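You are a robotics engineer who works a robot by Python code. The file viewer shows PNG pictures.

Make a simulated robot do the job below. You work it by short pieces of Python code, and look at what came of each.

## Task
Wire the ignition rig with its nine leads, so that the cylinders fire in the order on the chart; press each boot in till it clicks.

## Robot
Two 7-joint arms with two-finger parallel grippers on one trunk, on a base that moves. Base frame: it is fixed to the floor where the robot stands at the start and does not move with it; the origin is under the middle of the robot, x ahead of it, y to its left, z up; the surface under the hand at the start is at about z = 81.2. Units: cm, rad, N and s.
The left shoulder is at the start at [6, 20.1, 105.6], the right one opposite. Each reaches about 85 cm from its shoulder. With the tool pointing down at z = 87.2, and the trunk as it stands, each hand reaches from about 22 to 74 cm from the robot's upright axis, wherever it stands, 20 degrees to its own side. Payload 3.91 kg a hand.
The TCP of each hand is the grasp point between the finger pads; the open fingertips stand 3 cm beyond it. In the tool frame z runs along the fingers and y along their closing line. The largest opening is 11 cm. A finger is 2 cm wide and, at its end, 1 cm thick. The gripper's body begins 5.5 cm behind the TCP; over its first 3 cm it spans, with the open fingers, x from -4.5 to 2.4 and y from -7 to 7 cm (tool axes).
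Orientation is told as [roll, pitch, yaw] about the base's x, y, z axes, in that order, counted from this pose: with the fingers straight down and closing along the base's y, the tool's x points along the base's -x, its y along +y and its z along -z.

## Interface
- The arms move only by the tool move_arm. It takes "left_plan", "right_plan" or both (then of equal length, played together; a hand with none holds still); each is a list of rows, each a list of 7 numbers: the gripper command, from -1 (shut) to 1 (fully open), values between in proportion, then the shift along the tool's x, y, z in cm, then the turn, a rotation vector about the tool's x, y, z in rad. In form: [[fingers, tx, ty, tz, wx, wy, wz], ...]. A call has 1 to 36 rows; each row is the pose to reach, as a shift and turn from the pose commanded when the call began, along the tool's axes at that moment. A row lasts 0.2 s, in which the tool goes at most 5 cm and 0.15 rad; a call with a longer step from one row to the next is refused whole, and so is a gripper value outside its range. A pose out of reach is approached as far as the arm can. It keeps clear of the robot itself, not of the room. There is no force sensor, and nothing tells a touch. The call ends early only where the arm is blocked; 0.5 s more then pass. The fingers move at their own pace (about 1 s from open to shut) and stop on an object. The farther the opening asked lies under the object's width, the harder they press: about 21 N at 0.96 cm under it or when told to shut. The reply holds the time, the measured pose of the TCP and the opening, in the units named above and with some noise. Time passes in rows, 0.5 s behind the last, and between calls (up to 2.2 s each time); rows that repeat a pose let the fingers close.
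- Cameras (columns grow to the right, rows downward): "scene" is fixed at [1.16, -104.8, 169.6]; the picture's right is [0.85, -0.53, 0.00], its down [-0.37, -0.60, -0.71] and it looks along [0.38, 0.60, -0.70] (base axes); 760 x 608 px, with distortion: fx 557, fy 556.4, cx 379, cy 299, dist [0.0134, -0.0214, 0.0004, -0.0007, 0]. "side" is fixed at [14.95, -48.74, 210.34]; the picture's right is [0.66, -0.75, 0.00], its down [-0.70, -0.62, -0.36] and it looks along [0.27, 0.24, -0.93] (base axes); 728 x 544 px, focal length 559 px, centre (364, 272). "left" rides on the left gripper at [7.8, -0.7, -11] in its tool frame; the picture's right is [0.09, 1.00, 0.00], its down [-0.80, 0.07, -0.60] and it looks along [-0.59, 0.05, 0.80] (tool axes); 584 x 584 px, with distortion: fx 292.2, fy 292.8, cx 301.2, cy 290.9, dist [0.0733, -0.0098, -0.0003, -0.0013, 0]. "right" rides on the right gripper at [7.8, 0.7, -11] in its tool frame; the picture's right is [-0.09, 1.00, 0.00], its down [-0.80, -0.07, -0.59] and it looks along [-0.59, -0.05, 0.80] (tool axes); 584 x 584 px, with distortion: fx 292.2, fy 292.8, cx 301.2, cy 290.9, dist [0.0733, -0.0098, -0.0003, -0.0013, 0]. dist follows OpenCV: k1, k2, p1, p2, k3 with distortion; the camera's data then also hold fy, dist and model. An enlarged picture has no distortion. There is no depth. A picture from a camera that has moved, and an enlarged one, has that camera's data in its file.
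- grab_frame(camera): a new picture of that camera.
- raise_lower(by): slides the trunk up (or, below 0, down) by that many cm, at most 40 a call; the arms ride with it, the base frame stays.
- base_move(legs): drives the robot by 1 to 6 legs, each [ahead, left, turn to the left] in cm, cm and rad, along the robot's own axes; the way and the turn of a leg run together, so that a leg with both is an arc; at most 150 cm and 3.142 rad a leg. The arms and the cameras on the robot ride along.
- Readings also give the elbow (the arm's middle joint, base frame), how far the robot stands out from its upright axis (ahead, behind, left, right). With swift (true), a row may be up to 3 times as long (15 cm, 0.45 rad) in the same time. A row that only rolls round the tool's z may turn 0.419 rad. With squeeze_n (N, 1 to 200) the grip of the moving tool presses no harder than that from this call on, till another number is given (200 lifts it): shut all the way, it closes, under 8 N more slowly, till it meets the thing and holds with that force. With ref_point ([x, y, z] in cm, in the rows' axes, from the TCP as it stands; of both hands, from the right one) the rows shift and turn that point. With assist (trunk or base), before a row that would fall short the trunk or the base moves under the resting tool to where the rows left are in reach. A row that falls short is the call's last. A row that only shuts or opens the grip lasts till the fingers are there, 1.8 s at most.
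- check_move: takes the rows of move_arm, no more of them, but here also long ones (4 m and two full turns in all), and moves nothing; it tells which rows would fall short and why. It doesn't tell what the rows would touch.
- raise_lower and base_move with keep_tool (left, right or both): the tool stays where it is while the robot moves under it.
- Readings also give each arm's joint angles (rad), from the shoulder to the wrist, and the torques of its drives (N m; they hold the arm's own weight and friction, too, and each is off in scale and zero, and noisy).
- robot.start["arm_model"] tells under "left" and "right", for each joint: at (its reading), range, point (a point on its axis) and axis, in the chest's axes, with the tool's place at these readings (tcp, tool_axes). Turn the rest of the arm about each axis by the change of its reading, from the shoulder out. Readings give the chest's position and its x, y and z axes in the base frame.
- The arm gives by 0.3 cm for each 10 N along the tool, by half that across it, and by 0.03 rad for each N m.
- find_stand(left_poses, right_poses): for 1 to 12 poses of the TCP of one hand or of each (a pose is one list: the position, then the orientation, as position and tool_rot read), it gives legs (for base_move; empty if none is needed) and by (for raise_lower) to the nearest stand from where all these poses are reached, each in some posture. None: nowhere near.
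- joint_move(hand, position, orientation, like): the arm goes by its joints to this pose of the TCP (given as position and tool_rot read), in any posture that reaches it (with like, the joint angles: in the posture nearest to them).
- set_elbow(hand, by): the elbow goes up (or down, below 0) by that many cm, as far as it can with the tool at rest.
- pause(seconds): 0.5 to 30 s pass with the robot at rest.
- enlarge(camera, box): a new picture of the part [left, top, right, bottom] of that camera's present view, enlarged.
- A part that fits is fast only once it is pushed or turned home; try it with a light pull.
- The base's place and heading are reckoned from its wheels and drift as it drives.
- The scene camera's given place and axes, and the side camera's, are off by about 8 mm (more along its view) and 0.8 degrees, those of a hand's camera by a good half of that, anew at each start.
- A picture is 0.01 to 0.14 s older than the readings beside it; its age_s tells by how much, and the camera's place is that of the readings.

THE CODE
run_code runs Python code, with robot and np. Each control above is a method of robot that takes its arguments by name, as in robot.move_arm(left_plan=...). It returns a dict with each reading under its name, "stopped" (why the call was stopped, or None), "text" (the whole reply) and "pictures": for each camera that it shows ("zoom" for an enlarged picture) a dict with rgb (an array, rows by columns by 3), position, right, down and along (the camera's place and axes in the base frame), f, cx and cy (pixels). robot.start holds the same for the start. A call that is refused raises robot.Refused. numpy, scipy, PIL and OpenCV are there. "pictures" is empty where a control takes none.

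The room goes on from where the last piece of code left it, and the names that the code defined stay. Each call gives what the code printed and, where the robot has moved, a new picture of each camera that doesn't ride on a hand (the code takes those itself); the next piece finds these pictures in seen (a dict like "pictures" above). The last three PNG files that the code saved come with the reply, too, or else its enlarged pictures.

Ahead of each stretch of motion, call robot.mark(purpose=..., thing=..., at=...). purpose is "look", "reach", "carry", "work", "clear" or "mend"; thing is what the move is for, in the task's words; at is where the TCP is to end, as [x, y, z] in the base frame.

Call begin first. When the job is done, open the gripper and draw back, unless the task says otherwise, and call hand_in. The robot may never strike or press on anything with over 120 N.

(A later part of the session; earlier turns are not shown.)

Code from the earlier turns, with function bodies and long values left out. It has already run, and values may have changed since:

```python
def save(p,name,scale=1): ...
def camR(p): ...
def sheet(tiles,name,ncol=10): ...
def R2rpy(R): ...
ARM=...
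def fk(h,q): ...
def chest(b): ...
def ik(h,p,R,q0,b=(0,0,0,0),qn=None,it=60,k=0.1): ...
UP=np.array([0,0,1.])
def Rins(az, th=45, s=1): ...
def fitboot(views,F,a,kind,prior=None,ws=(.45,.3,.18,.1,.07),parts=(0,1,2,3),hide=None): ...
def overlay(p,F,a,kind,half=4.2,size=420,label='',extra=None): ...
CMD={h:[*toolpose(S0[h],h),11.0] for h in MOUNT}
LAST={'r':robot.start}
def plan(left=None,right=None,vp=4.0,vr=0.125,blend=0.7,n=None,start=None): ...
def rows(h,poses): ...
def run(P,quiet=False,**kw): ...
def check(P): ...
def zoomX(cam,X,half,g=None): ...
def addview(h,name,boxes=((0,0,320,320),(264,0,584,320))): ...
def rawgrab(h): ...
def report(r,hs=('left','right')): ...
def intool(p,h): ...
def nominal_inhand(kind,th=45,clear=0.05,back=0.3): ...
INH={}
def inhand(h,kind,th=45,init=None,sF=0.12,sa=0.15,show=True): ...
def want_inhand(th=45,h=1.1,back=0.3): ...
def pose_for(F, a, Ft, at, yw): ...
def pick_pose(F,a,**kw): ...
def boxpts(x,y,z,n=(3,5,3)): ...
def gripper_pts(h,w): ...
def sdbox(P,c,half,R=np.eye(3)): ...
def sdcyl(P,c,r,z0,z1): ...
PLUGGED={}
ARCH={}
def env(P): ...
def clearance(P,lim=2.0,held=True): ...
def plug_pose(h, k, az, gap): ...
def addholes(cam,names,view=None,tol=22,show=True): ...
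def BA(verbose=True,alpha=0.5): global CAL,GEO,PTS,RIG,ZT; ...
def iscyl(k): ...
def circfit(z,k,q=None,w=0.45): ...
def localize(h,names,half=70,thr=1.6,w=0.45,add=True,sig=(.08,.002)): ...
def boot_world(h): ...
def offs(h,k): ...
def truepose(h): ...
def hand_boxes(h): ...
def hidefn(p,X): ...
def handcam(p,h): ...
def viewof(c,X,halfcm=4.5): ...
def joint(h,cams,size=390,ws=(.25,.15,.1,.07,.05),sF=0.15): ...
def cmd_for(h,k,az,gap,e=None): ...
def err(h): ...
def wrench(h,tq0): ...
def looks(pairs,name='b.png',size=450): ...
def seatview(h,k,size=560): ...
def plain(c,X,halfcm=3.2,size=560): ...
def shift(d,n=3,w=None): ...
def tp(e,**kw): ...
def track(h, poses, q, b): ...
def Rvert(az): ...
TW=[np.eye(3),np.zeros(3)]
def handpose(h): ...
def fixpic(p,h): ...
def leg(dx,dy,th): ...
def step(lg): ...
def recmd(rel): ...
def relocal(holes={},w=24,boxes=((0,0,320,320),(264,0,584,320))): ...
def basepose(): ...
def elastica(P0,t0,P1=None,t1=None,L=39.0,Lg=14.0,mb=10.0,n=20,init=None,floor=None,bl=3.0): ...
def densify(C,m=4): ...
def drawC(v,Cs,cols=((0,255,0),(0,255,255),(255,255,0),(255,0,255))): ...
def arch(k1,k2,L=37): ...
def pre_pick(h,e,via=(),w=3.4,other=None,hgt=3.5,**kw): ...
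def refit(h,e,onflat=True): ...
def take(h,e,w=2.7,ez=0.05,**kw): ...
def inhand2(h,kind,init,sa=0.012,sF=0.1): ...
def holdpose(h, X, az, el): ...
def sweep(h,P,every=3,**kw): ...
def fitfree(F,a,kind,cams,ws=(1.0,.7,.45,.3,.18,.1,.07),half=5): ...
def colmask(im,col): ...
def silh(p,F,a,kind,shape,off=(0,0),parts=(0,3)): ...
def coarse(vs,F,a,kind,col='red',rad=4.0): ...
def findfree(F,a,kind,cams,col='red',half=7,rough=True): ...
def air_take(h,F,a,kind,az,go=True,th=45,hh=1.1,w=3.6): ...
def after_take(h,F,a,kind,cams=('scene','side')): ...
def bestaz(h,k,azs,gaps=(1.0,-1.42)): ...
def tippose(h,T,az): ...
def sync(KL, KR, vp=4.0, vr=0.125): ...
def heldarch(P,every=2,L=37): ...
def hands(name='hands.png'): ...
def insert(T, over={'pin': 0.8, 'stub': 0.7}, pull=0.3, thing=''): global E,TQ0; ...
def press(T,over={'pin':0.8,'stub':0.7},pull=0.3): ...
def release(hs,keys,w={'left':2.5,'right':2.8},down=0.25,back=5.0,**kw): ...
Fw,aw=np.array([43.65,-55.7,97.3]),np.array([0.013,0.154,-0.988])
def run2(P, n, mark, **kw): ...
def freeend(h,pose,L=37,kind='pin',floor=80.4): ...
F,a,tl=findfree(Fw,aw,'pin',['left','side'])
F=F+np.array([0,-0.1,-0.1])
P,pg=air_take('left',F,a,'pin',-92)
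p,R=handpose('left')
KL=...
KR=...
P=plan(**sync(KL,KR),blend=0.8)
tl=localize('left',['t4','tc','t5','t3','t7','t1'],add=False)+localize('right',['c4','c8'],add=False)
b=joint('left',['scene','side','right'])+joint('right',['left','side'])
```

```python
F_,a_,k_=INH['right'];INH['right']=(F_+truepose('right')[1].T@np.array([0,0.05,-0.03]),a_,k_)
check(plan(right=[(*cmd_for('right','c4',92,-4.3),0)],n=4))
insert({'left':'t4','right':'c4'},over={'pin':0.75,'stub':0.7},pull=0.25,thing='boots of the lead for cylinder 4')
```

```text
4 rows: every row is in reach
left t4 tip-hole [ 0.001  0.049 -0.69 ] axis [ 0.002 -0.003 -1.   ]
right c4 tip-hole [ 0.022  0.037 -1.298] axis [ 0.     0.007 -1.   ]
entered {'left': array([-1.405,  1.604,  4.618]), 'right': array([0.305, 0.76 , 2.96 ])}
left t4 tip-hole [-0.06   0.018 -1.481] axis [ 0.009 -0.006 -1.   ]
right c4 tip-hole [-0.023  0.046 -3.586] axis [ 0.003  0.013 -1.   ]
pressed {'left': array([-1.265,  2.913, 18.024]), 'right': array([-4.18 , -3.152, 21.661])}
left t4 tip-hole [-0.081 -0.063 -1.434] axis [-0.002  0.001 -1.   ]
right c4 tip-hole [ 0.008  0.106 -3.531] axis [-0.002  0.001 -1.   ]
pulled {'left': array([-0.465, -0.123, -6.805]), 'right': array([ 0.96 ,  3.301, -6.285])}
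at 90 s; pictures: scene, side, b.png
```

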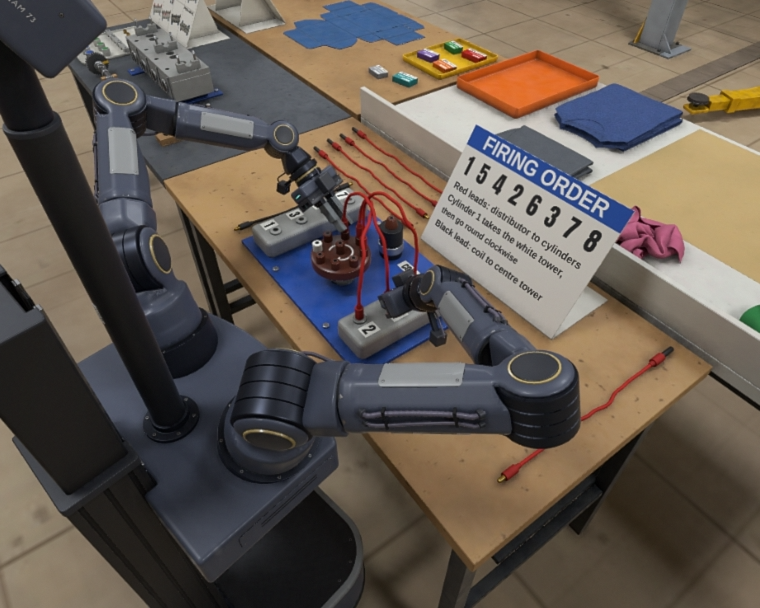

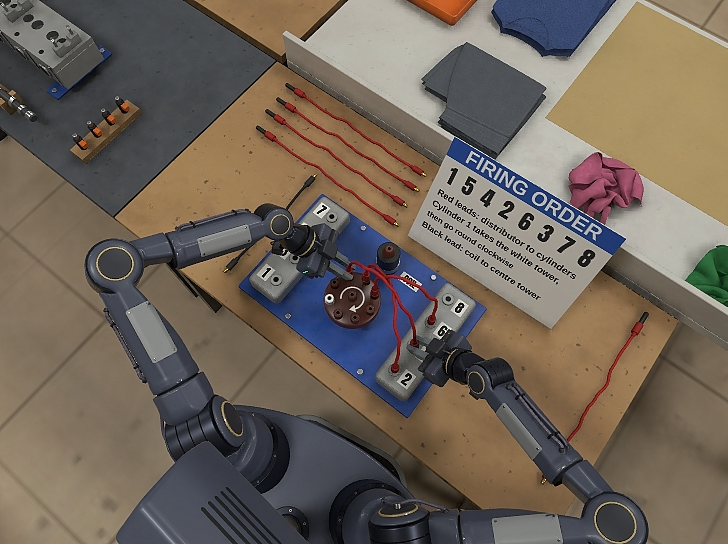

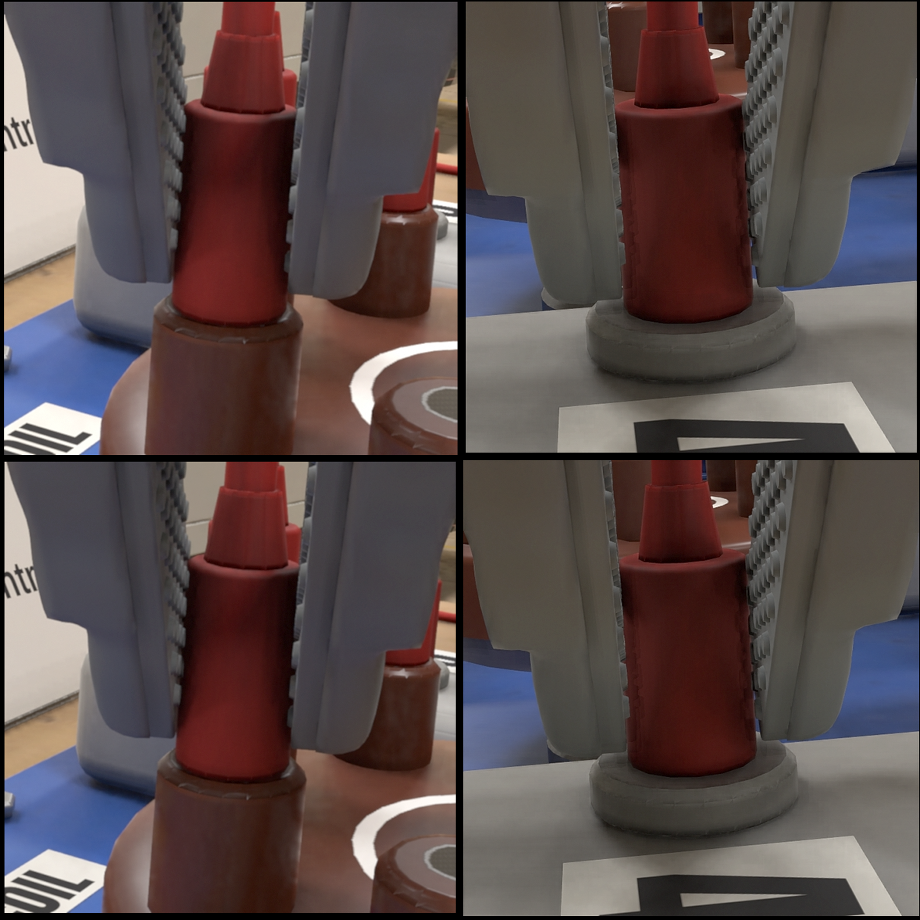

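```python
PLUGGED.update(t4=1,c4=1);ARCH['4']=arch('t4','c4')+[0,0,0.5]
B0=basepose()
INH_save=dict(INH);INH['left']=(*nominal_inhand('pin'),'pin')
HL=holdpose('left',[38,-3,115],-125,62)
Fb,ab,C=freeend('left',HL,L=25.8);print(Fb,ab)
pw,Rw=pose_for(Fb,ab,*want_inhand(),Rins(55)[:,1]);WAITR=(pw-Rw[:,2]*13+UP*2+[2,-4,0],Rw,4.0);print(WAITR[0],R2rpy(Rw))
INH.update(INH_save)
pg,Rg=tp('Bn',clear=0.03)
P=release(['left','right'],{'left':[(np.array([41,-3,103.]),Rins(-45,70),3.0),(np.array([35,8,97.]),Rins(-10,115),3.2),(pg+UP*3.5,Rg,3.2)],
   'right':[(np.array([42,-52,106.]),Rins(80,55),3.5),(np.array([36,-52,117.]),Rins(70,62),4.0)]})
check(P);clearance(P,held=False)
q=np.array(LAST['r']['right_joint angles'])
for p,R,w in P['right']: q,er=ik('right',p,R,q,B0,it=20)
qa=q;qb,er=ik('right',*WAITR[:2],ARM['right']['at'],B0,qn=np.r_[ARM['right']['at'][:4],0,1,-1],k=0.05);print(qa,qb,er)
c,Rc=chest(B0)
for t in np.linspace(0,1,9):
    pp,RR,PP,_=fk('right',qa+(qb-qa)*t);print((c+Rc@pp).round(0),(Rc@RR[:,2]).round(2),'elbow',(c+Rc@PP[3]).round(0))
```

```text
[ 24.953 -21.633 104.005] [-0.351 -0.501 -0.791]
[ 26.324 -26.531 122.432] [ 0.    -0.127  0.96 ]
22 rows: every row is in reach
left 22 rows; near: {('finger', 'cap'): (2.0, 0), ('finger', 'towers'): (0.0, 0), ('finger', 'boot t2'): (2.0, 0), ('finger', 'boot t4'): (-0.3, 0), ('finger', 'cable 4'): (0.9, 0)}
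right 22 rows; near: {('finger', 'bank'): (0.7, 0), ('finger', 'boot c4'): (-0.1, 0), ('finger', 'cable 4'): (1.1, 0)}
hands apart 19.2 boot gap [22. 22. 23. 25. 27. 30. 33. 36. 39. 41. 44. 46. 49. 52. 54. 56. 58. 61. 63. 65. 67. 68.]
[-1.551 -0.606 -0.724  1.981 -0.557  1.419 -0.116] [-0.956  0.398  0.219  1.363 -0.276  1.6    0.461] 2.2205626136952252e-07
[ 36. -52. 117.] [ 0.16  0.44 -0.88] elbow [ 19. -87. 125.]
[ 35. -51. 120.] [ 0.23  0.39 -0.89] elbow [ 18. -85. 128.]
[ 34. -48. 123.] [ 0.27  0.34 -0.9 ] elbow [ 16. -82. 131.]
[ 33. -45. 125.] [ 0.3   0.3  -0.91] elbow [ 16. -79. 134.]
[ 32. -42. 126.] [ 0.3   0.25 -0.92] elbow [ 15. -75. 136.]
[ 30. -38. 126.] [ 0.28  0.21 -0.94] elbow [ 16. -71. 137.]
[ 29. -34. 125.] [ 0.23  0.18 -0.96] elbow [ 17. -67. 138.]
[ 28. -30. 124.] [ 0.17  0.14 -0.98] elbow [ 18. -63. 139.]
[ 26. -27. 122.] [ 0.07  0.1  -0.99] elbow [ 20. -59. 138.]
at 90 s; pictures: scene, side
```

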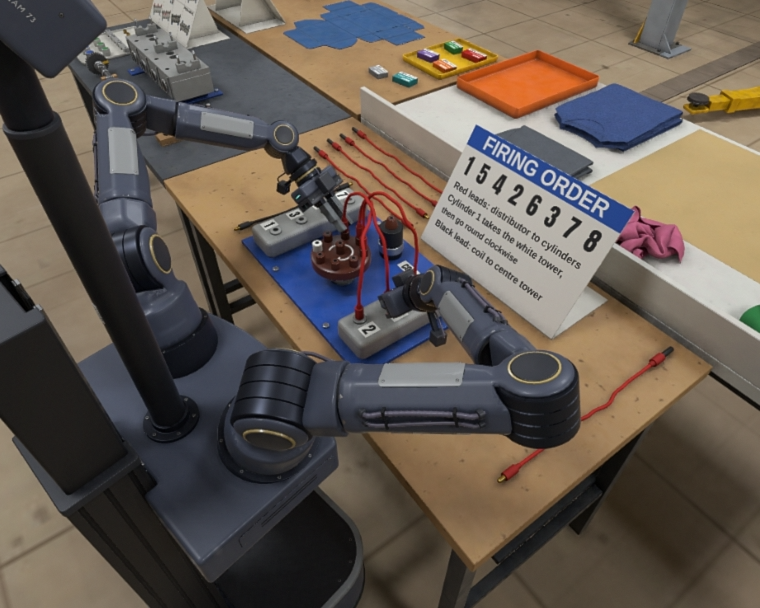

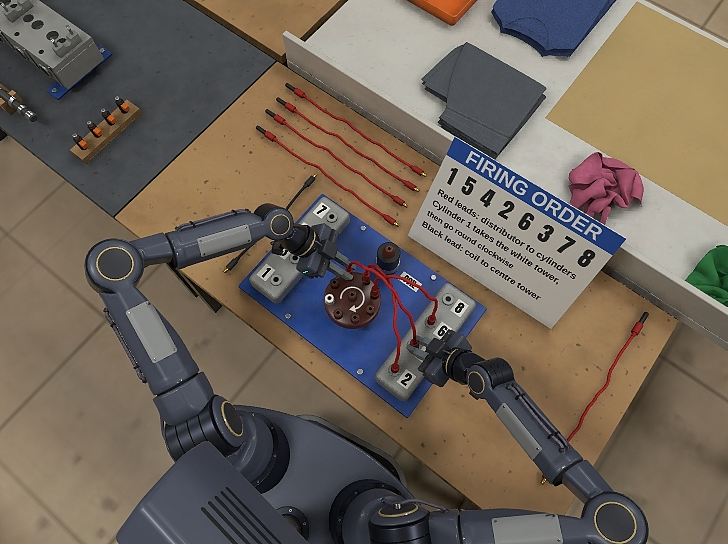

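```python
robot.mark(purpose='clear',thing='red lead of cylinder 4',at=[36.,-52.,117.])
r=run(P);INH.clear()
def jmove(h,p,R,like):
    pr_=TW[0].T@(np.array(p)-TW[1]);Rr=TW[0].T@R
    r=robot.joint_move(hand=h,position=list(map(float,pr_)),orientation=list(map(float,R2rpy(Rr))),like=list(map(float,like)));LAST['r']=r
    CMD[h]=[np.array(p,float),R,CMD[h][2]];report(r,(h,));return r
WAITR=(WAITR[0]+np.array([2,-1,-2.]),WAITR[1],4.0)
robot.mark(purpose='reach',thing='free boot of the black lead',at=list(map(float,WAITR[0])))
jmove('right',*WAITR[:2],[-0.6,0.35,0.5,1.45,-0.3,1.5,0.2])
save(refit('left','Bn'),'b.png')
```

```text
t 95.8 stopped None chest [2.29, -42.76, 105.52]
left [34.136  9.916 86.416] d [-0.06  -0.288  0.06 ] dr [ 0.4 -6.1 -2.4] w 3.15 df [-0.1   0.03  0.17] 
   q [0.543, 1.044, 0.36, 1.059, -0.887, 1.829, -0.173] el [22.39, 3.7, 116.16] 
   tq [-4.79, -17.58, 2.93, -3.31, -0.15, 0.76, -0.02]
right [ 35.818 -51.969 116.992] d [-0.182  0.031 -0.008] dr [-5.1 -8.4  0.5] w 4.02 df [ 0.01 -0.02 -0.06] 
   q [-1.325, -0.506, -0.646, 1.991, -0.442, 1.33, -0.264] el [14.84, -86.0, 128.09] 
   tq [-1.29, 6.74, 2.78, -5.94, 0.25, -0.48, -0.02]
t 98.9 stopped None chest [2.17, -42.67, 105.66]
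right [ 28.328 -27.493 120.508] d [0.004 0.038 0.076] dr [ 1.4 -3.9  2. ] w 4.02 df [-0.03 -0.03 -0.18] 
   q [-0.799, 0.384, 0.346, 1.443, -0.33, 1.543, 0.45] el [21.82, -61.16, 138.07] 
   tq [-1.87, -8.78, 1.63, -6.02, -0.05, -0.11, -0.02]
Bn moved [-0.114 -0.086  0.004] 0.0
at 99 s; pictures: scene, side, b.png
```

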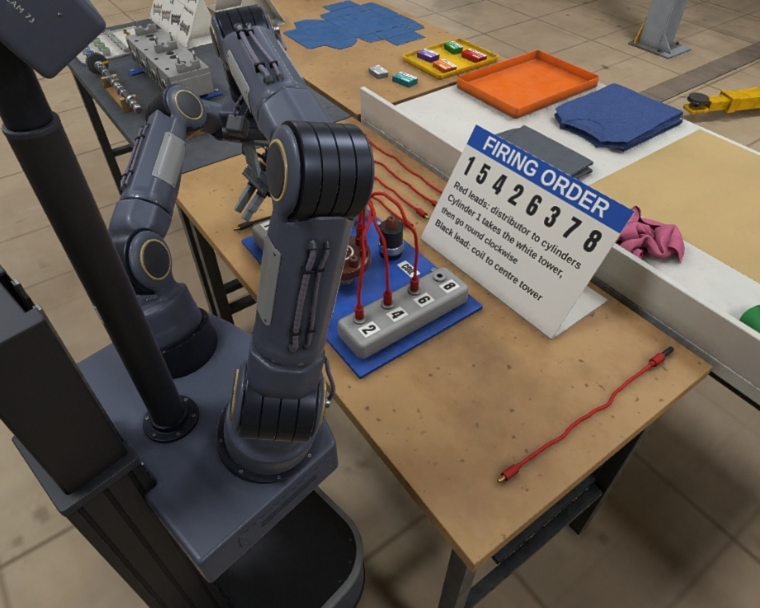

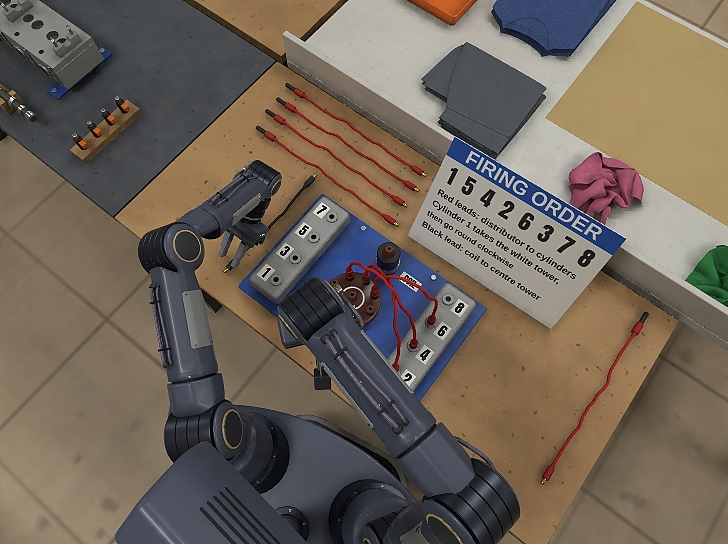

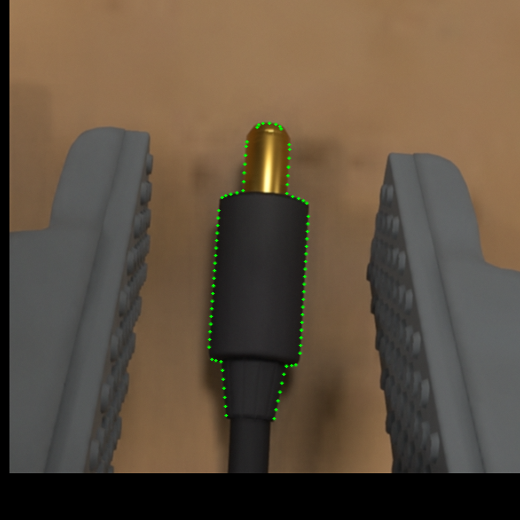

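```python
robot.mark(purpose='reach',thing='near boot of the black lead',at=list(map(float,tp('Bn')[0])))
save(take('left','Bn',w=2.5,ez=0.1),'b.png')
p0,R0_=CMD['left'][:2]
KL=[(p0+[0.5,0,4],R0_,0,.7),(*holdpose('left',[36,12,102],0,35),0,.7),(*holdpose('left',[34,13,112],-45,50),0,.8),(*holdpose('left',[36,8,114],-95,55),0,.8),(*holdpose('left',[41,-2,114],-122,55),0,.55)]
P=plan(left=KL,blend=1.2);check(P);clearance(P);sweep('left',P,every=3,L=25.8)
```

```text
t 101.2 stopped None chest [2.17, -42.66, 105.64]
left [34.226 10.184 82.796] d [ 0.003 -0.169  0.066] dr [-4.  -2.2  4.6] w 1.49 df [0.06 0.14 0.07] 
   q [0.56, 1.124, 0.361, 1.014, -0.913, 1.799, -0.166] el [23.21, 3.82, 113.66] 
   tq [-5.25, -17.3, 2.74, -3.31, -0.1, 0.85, -0.01]
corner z 79.97
left in hand F [0.829 0.015 3.602] a [0.709 0.012 0.705] tilt 44.9 off-axis -0.05 along -0.14
35 rows: every row is in reach
left 35 rows; near: {('finger', 'table'): (1.1, 0), ('held', 'table'): (1.9, 0)}
0 free end [64.3 11.8 80.2] [0.99 0.05 0.14] {}
3 free end [63.8 11.8 80.8] [ 0.96  0.03 -0.27] {}
6 free end [59.8 11.8 81.4] [ 0.7   0.01 -0.71] {}
9 free end [56.2 10.7 85.2] [ 0.47 -0.03 -0.88] {}
12 free end [55.4  6.1 90.3] [ 0.48 -0.15 -0.86] {}
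15 free end [52.6  0.9 95. ] [ 0.44 -0.29 -0.85] {}
18 free end [48.4 -4.5 98.3] [ 0.35 -0.42 -0.84] {}
21 free end [43.8 -9.6 99.5] [ 0.22 -0.51 -0.83] {}
24 free end [ 38.2 -13.  100.6] [ 0.07 -0.56 -0.82] {}
27 free end [ 33.5 -15.5 101.3] [-0.08 -0.57 -0.82] {}
30 free end [ 31.1 -18.6 101.3] [-0.2  -0.54 -0.82] {}
33 free end [ 29.4 -20.7 101.3] [-0.29 -0.49 -0.82] {}
34 free end [ 29.2 -20.9 101.3] [-0.3  -0.49 -0.82] {}
at 101 s; pictures: scene, side, b.png
```

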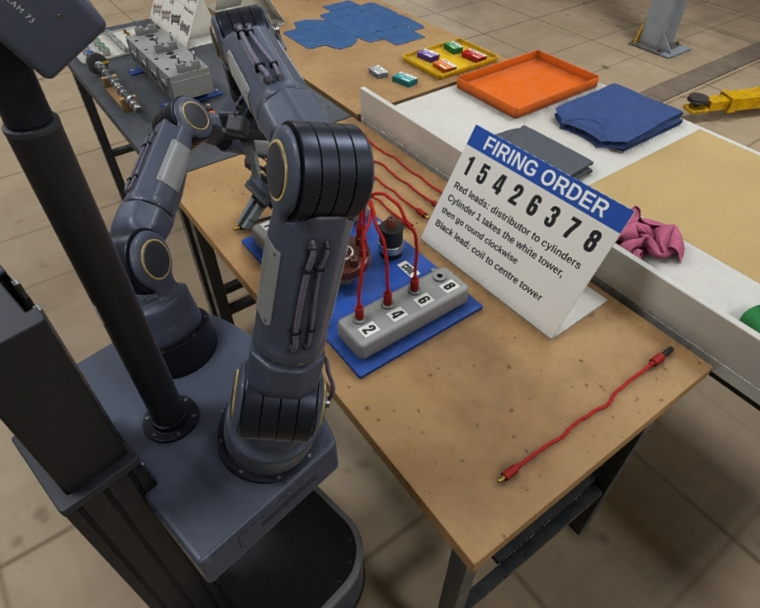

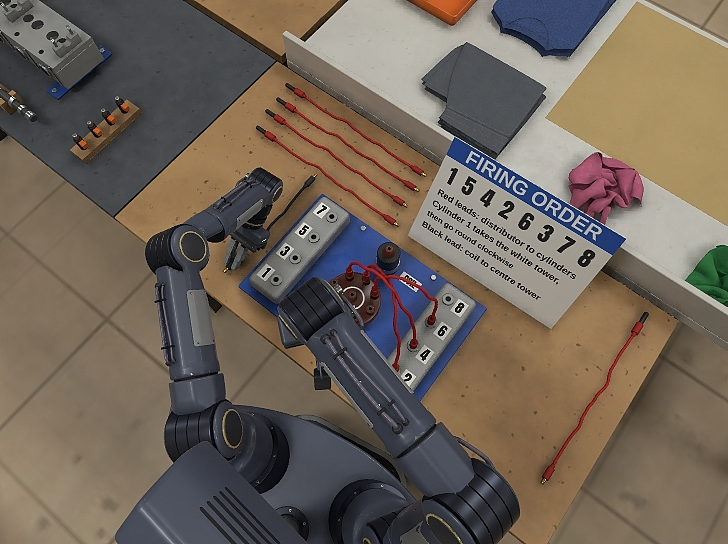

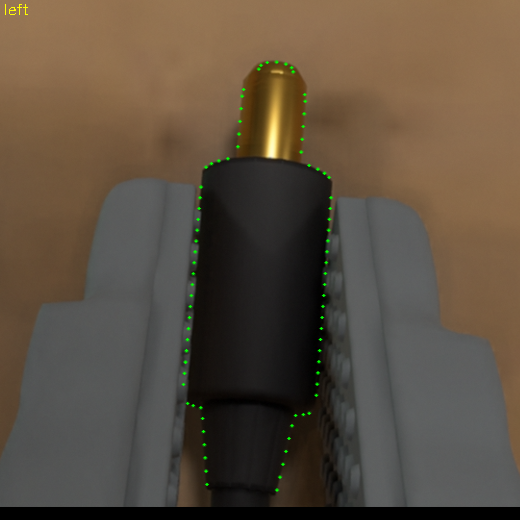

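```python
robot.mark(purpose='carry',thing='black lead',at=list(map(float,KL[-1][0])))
r=run(P)
```

```text
t 108.7 stopped None chest [2.15, -42.68, 105.63]
left [ 41.952  -0.353 114.766] d [-0.126 -0.035  0.187] dr [-4.9  0.3  7.4] w 1.49 df [-0.02  0.09 -0.19] 
   q [0.588, 0.604, 1.031, 1.066, -0.709, 1.897, -2.11] el [13.82, 1.06, 128.22] 
   tq [-4.33, -13.74, 4.21, -4.48, 0.2, 0.11, 0.03]
at 109 s; pictures: scene, side
```

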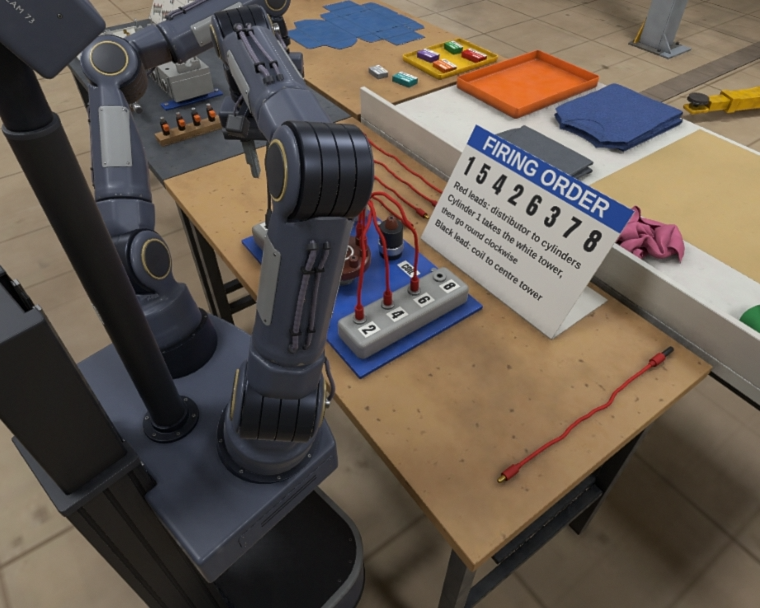

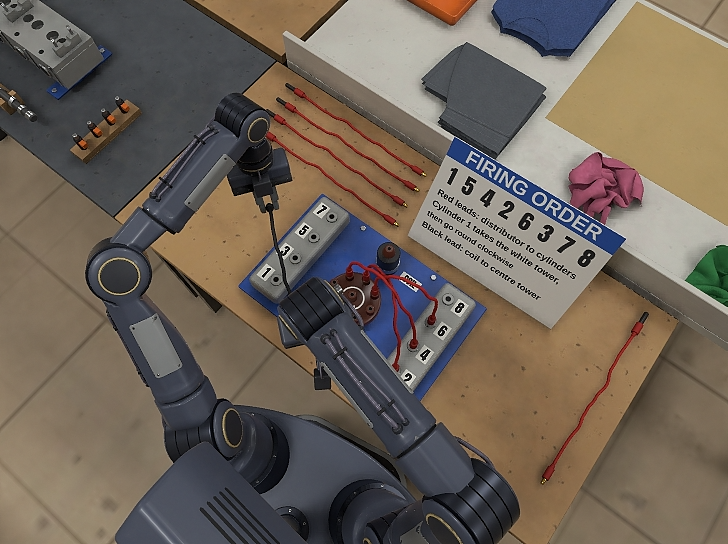

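```python
Fb,ab,C=freeend('left',CMD['left'],L=25.8)
vs=[viewof(c,Fb,8) for c in('right','left','scene','side')]
sheet([overlay(v,Fb,ab,'pin',size=440,half=8,label=v['cam']) for v in vs if v is not None],'b.png',2)
```

```text
at 109 s; pictures: b.png
```

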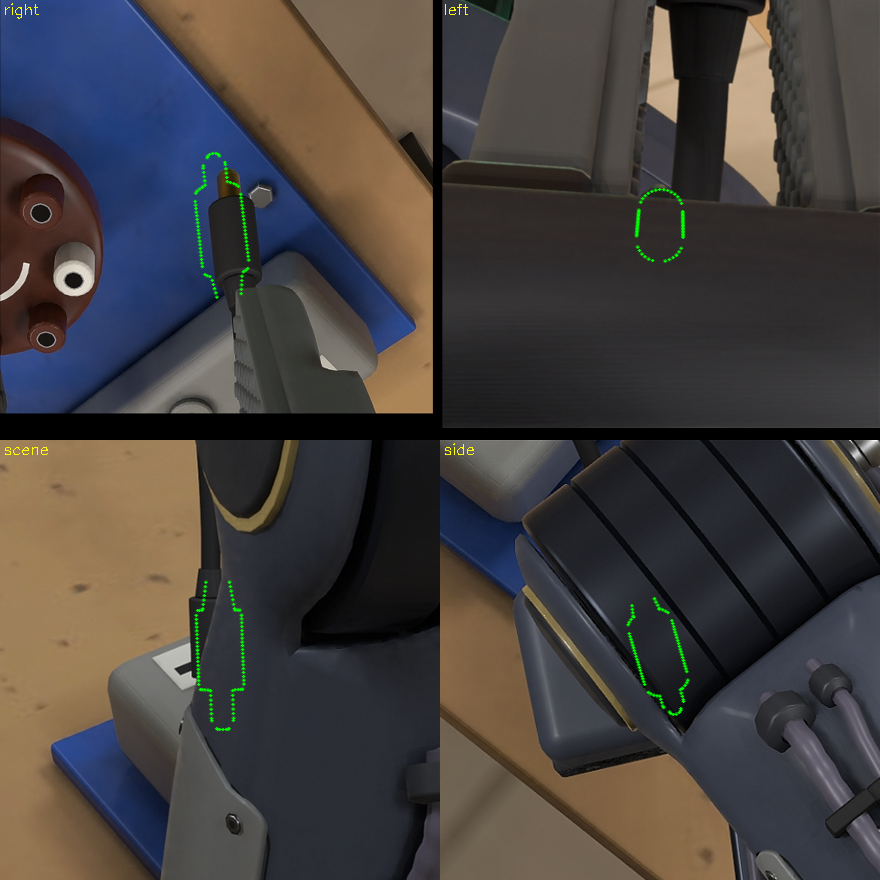

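```python
v1=viewof('right',Fb,5.5)
d=camR(v1)[0]*0.5+camR(v1)[1]*0.45
F,a=fitboot([v1],Fb+d,ab,'pin',lambda F,a:np.r_[(a-ab)/0.08],ws=(.4,.3,.2,.12,.08));print(F,a)
t1=overlay(v1,F,a,'pin',size=440,half=4)
pg,Rg=pose_for(F,a,*want_inhand(),Rins(58)[:,1])
P=plan(right=[(pg-Rg[:,2]*5.5,Rg,4.0)]);check(P);clearance(P,held=False)
robot.mark(purpose='reach',thing='free boot of the black lead',at=list(map(float,pg)))
r=run(P)
v2=viewof('right',F,4.5)
F2,a2=fitboot([v2],F,a,'pin',lambda F,a_:np.r_[(a_-a)/0.08],ws=(.6,.4,.3,.2,.12,.08));print(F2,a2)
F3,a3=fitboot([v1,v2],F2,a2,'pin',lambda F,a_:np.r_[(a_-ab)/0.08],ws=(.3,.2,.12,.08));print(F3,a3)
vs=[v1,v2]+[viewof(c,F3,5) for c in('scene','side')]
sheet([overlay(v,F3,a3,'pin',size=440,half=4,label=v['cam']) for v in vs],'b.png',2)
```

```text
[ 29.045 -20.353 101.757] [-0.289 -0.437 -0.852]
4 rows: every row is in reach
right 4 rows; near: {}
t 110.8 stopped None chest [2.16, -42.66, 105.65]
right [ 28.468 -21.357 110.705] d [-0.07  -0.01   0.029] dr [ 1.  -1.3 -1.4] w 4.02 df [-0.01 -0.12 -0.03] 
   q [-0.792, 0.532, 0.353, 1.614, -0.442, 1.154, 0.534] el [24.09, -56.5, 137.18] 
   tq [-2.13, -10.88, 1.71, -5.91, -0.29, -0.28, 0.01]
[ 28.954 -20.245 101.612] [-0.291 -0.428 -0.856]
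[ 29.178 -19.962 101.015] [-0.322 -0.461 -0.827]
at 111 s; pictures: scene, side, b.png
```

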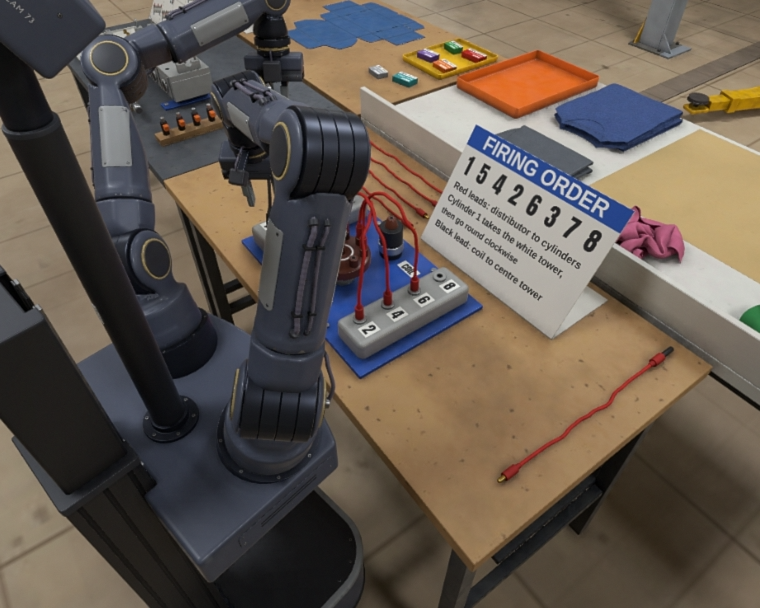

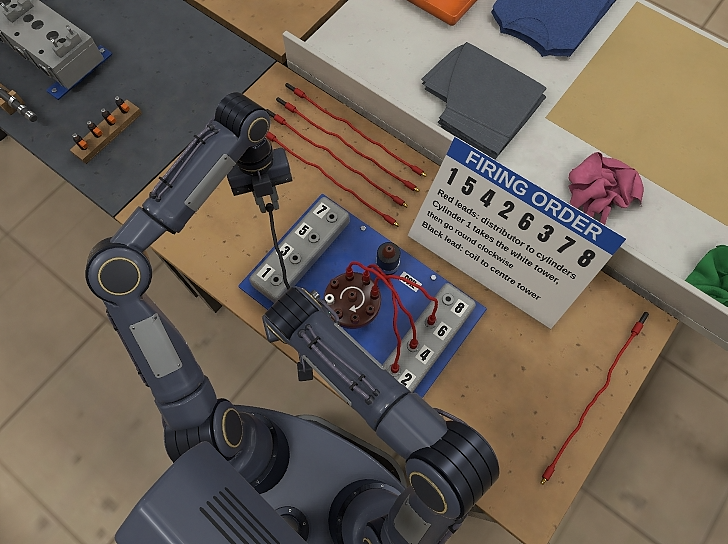

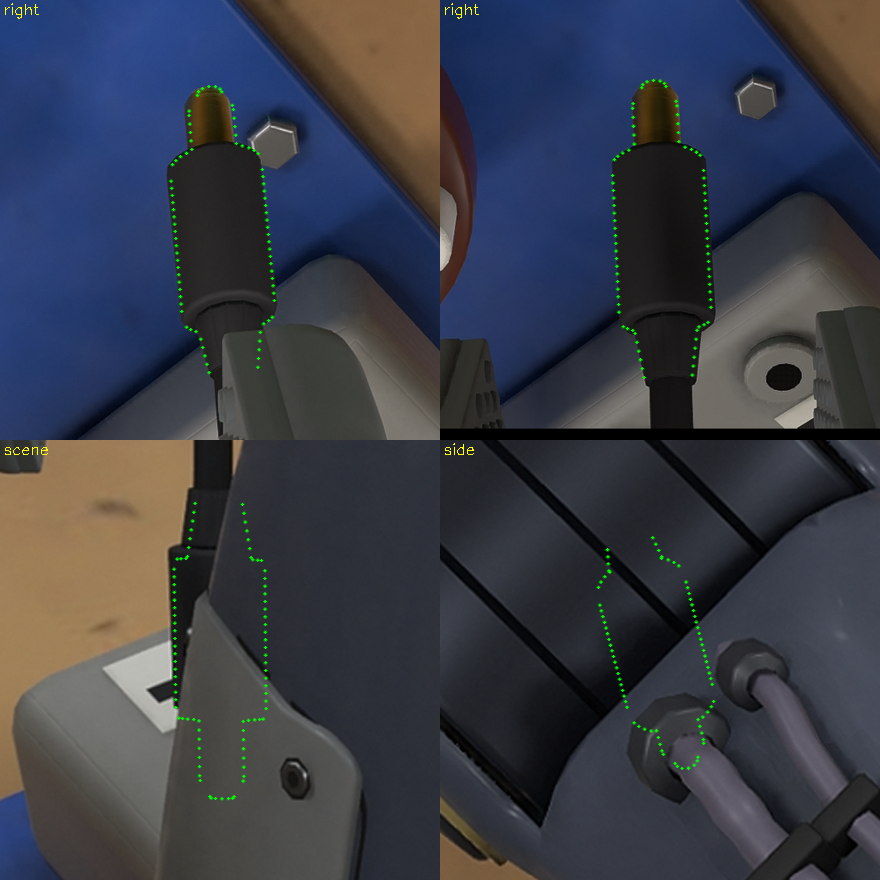

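```python
F,a=F2+np.array([0.02,0.03,-0.04]),(a2+a3)/np.linalg.norm(a2+a3)
pg,Rg=pose_for(F,a,*want_inhand(h=1.0),Rins(58)[:,1]);ep,eR=err('right')
P=plan(right=[(pg-ep,eR.T@Rg,2.8)],vp=1.6);P['right']+=[[pg-ep,eR.T@Rg,0.0]]
r=run(P)
p,R=handpose('right');save(inhand2('right','pin',(R.T@(F-p),R.T@a),sa=0.03,sF=0.15),'b.png')
bestaz('left','coil',[-75,-90,-105]);bestaz('right','tc',[-10,5,20,35,50])
```

```text
t 113.3 stopped None chest [2.16, -42.65, 105.65]
right [ 29.145 -20.156 105.219] d [-0.042 -0.038  0.056] dr [-2.7 -3.6  3. ] w 1.48 df [-0.18  0.08 -0.16] 
   q [-0.782, 0.628, 0.319, 1.663, -0.478, 1.025, 0.557] el [25.53, -53.92, 136.16] 
   tq [-2.47, -12.07, 2.18, -5.45, -0.12, -0.21, 0.0]
right in hand F [1.076 0.013 3.366] a [0.701 0.008 0.713] tilt 45.5 off-axis -0.25 along -0.0
-75 {}
-90 {}
-105 {}
-10 {'finger/boot t4': 1.7, 'finger/cable 4': 2.2, 'finger/boot t6': 2.3}
5 {'finger/boot t6': 1.9, 'finger/boot t4': 1.9, 'finger/cable 6': 2.4, 'finger/cable 4': 2.5}
20 {'finger/boot t6': 1.7, 'finger/cable 6': 2.2, 'finger/boot t4': 2.4}
35 {'finger/boot t6': 1.7, 'finger/cable 6': 2.2, 'body/cable 2': 1.4, 'finger/boot t2': 2.3}
50 {'finger/boot t2': 1.9, 'finger/boot t6': 1.5, 'finger/cable 2': 2.4, 'finger/cable 6': 2.1, 'body/cable 2': 0.1, 'body/cable 4': 1.6, 'wrist/cable 2': 1.9}
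at 113 s; pictures: scene, side, b.png
```

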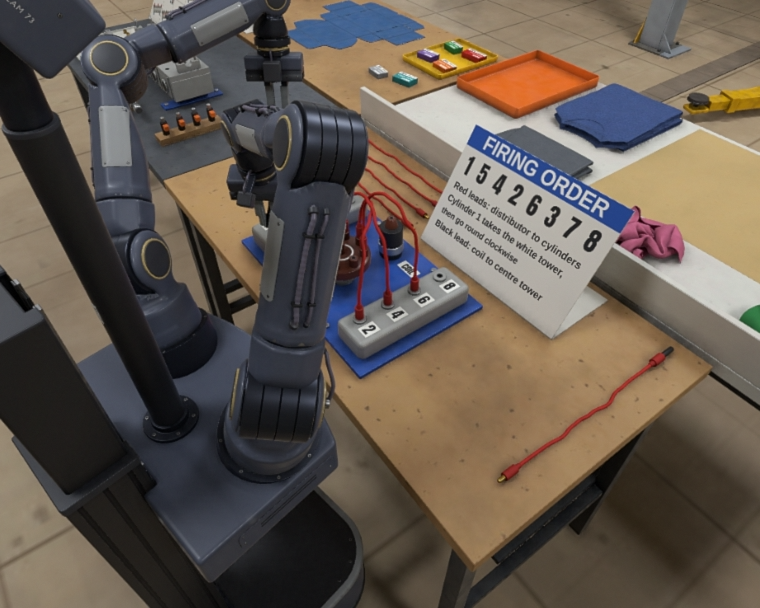

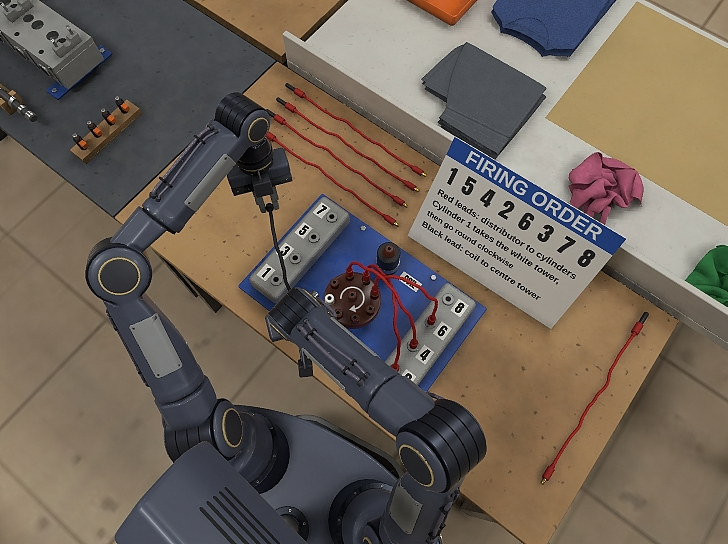

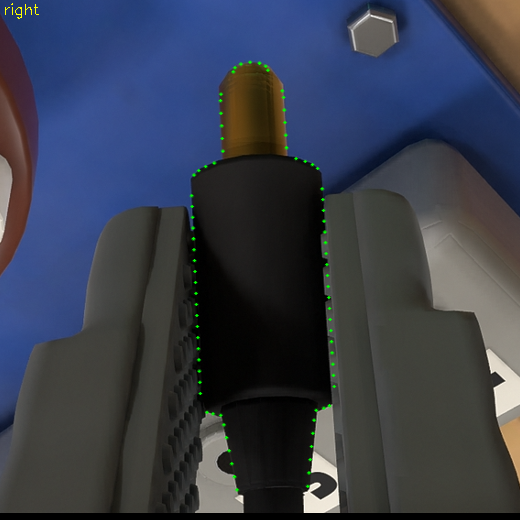

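```python
AZ={'left':-98,'right':20}
KL=[(*tippose('left',[49,-8,108],-110),0),(*tippose('left',[57,-17,102],-98),0,.8),(*tippose('left',[58,-19.2,96],-98),0,.7),(*plug_pose('left','coil',-98,0.9),0,.4)]
KR=[(*tippose('right',[36,-20,104],40),0),(*tippose('right',[42,-20.5,101.5],20),0,.8),(*tippose('right',[43.3,-20.5,95.4],20),0,.7),(*plug_pose('right','tc',20,0.9),0,.4)]
P=plan(**sync(KL,KR),blend=0.8);check(P);clearance(P);heldarch(P,L=25.8)
```

```text
16 rows: left hand would fall short: row 4, 5, 6, 7 (row 4: joint 6 at its end (1 is at the shoulder); short by 0.5 cm and 0.035 rad; another posture of the arm reaches the last pose; with assist the robot looks for a place from which the rows are in reach)
left 16 rows; near: {('held', 'coil'): (0.9, 15)}
right 16 rows; near: {('held', 'towers'): (0.9, 15)}
hands apart 11.8 boot gap [21. 21. 20. 19. 19. 18. 17. 16. 16. 15. 15. 15. 15. 14. 14. 14.]
[(0, 117, {}), (2, 118, {}), (4, 119, {}), (6, 118, {}), (8, 117, {}), (10, 114, {}), (12, 110, {}), (14, 107, {'cable 4': 1.1}), (15, 107, {'cable 4': 0.8})]
at 113 s; pictures: scene, side
```

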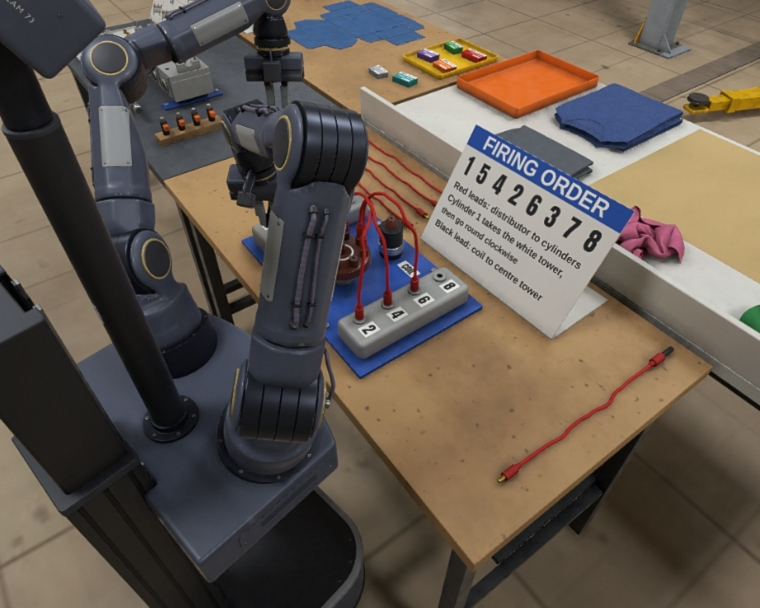

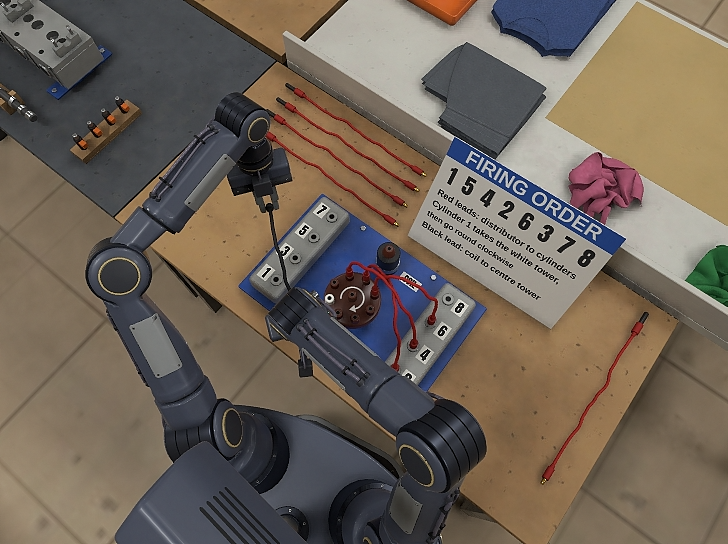

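```python
def check(P):
    n=len(next(iter(P.values())));idx=np.unique(np.round(np.linspace(0,n-1,min(n,36))).astype(int))
    r=robot.check_move(**{h+'_plan':rows(h,[P[h][i] for i in idx]) for h in P});print(n,'rows:',r['text']);return 'every row is in reach' in r['text']
AZ={'left':-88,'right':20}
KL=[(*tippose('left',[48,-9,105],-88),0),(*tippose('left',[57,-17,101],-85),0,.8),(*tippose('left',[58,-19.2,96],-88),0,.7),(*plug_pose('left','coil',-88,0.9),0,.4)]
KR=[(*tippose('right',[35,-20,103],40),0),(*tippose('right',[42,-20.5,101],20),0,.8),(*tippose('right',[43.3,-20.5,95.4],20),0,.7),(*plug_pose('right','tc',20,0.9),0,.4)]
P=plan(**sync(KL,KR),blend=0.8);ok=check(P);clearance(P);heldarch(P,L=25.8)
if ok:
    robot.mark(purpose='carry',thing='black lead',at=list(map(float,KL[-1][0])))
    r=run(P);hands()
    tl=localize('left',['coil','c8','t3','t5'],add=False)+localize('right',['tc','t3','t5','t7','t1','t8'],add=False)
    b=joint('left',['scene','side','right'])+joint('right',['left','scene','side'])
    offs('left','coil');offs('right','tc');sheet(tl,'h.png',9);sheet(b,'b.png',4)
```

```text
17 rows: every row is in reach
left 17 rows; near: {('held', 'coil'): (0.9, 16)}
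right 17 rows; near: {('held', 'towers'): (0.9, 16)}
hands apart 11.6 boot gap [21. 21. 20. 19. 18. 18. 17. 17. 16. 16. 15. 15. 15. 15. 14. 14. 14.]
[(0, 117, {}), (2, 117, {}), (4, 117, {}), (6, 117, {}), (8, 117, {}), (10, 115, {}), (12, 112, {}), (14, 108, {}), (16, 107, {'cable 4': 0.8}), (16, 107, {'cable 4': 0.8})]
t 117.3 stopped None chest [2.27, -42.63, 105.58]
left [ 57.845 -17.518  97.49 ] d [-0.071 -0.036  0.206] dr [-7.2 -2.6  2.1] w 1.49 df [ 0.06  0.07 -0.16] 
   q [0.387, 1.145, 0.911, 0.935, -0.365, 1.403, -1.515] el [27.11, 0.57, 115.03] 
   tq [-5.9, -17.21, 5.43, -2.32, 0.8, 0.03, 0.08]
right [ 42.516 -20.932  96.714] d [ 0.019 -0.041 -0.003] dr [-1.6 -7.9  3.8] w 1.48 df [-0.11 -0.01 -0.21] 
   q [-1.114, 0.838, -0.291, 1.871, -1.368, 0.541, 1.943] el [20.25, -45.06, 134.61] 
   tq [-2.45, -14.01, 0.03, -5.08, -0.57, 0.25, -0.03]
left localized: shift [ 0.077 -0.008  0.067] rot [ 0.3 -1.   1.2] res {'coil': 0.002, 'c8': 0.574, 't3': 0.004}
right localized: shift [ 0.017 -0.041 -0.007] rot [-0.2  0.5  0. ] res {'tc': 0.007, 't3': 0.003, 't5': 0.008, 't7': 0.004, 't1': 0.023, 't8': 0.007}
left joint: dF [-0.011 -0.02  -0.007] in hand [0.82  0.004 3.62 ] [0.72  0.005 0.694] tilt 43.9
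right joint: dF [ 0.044  0.003 -0.002] in hand [1.047 0.001 3.397] [ 0.688 -0.002  0.726] tilt 46.5
left coil tip-hole [-0.002 -0.075  1.181] axis [-0.006  0.008 -1.   ]
right tc tip-hole [ 0.141 -0.086  0.9  ] axis [ 0.028 -0.005 -1.   ]
at 117 s; pictures: scene, side, hands.png, h.png, b.png
```

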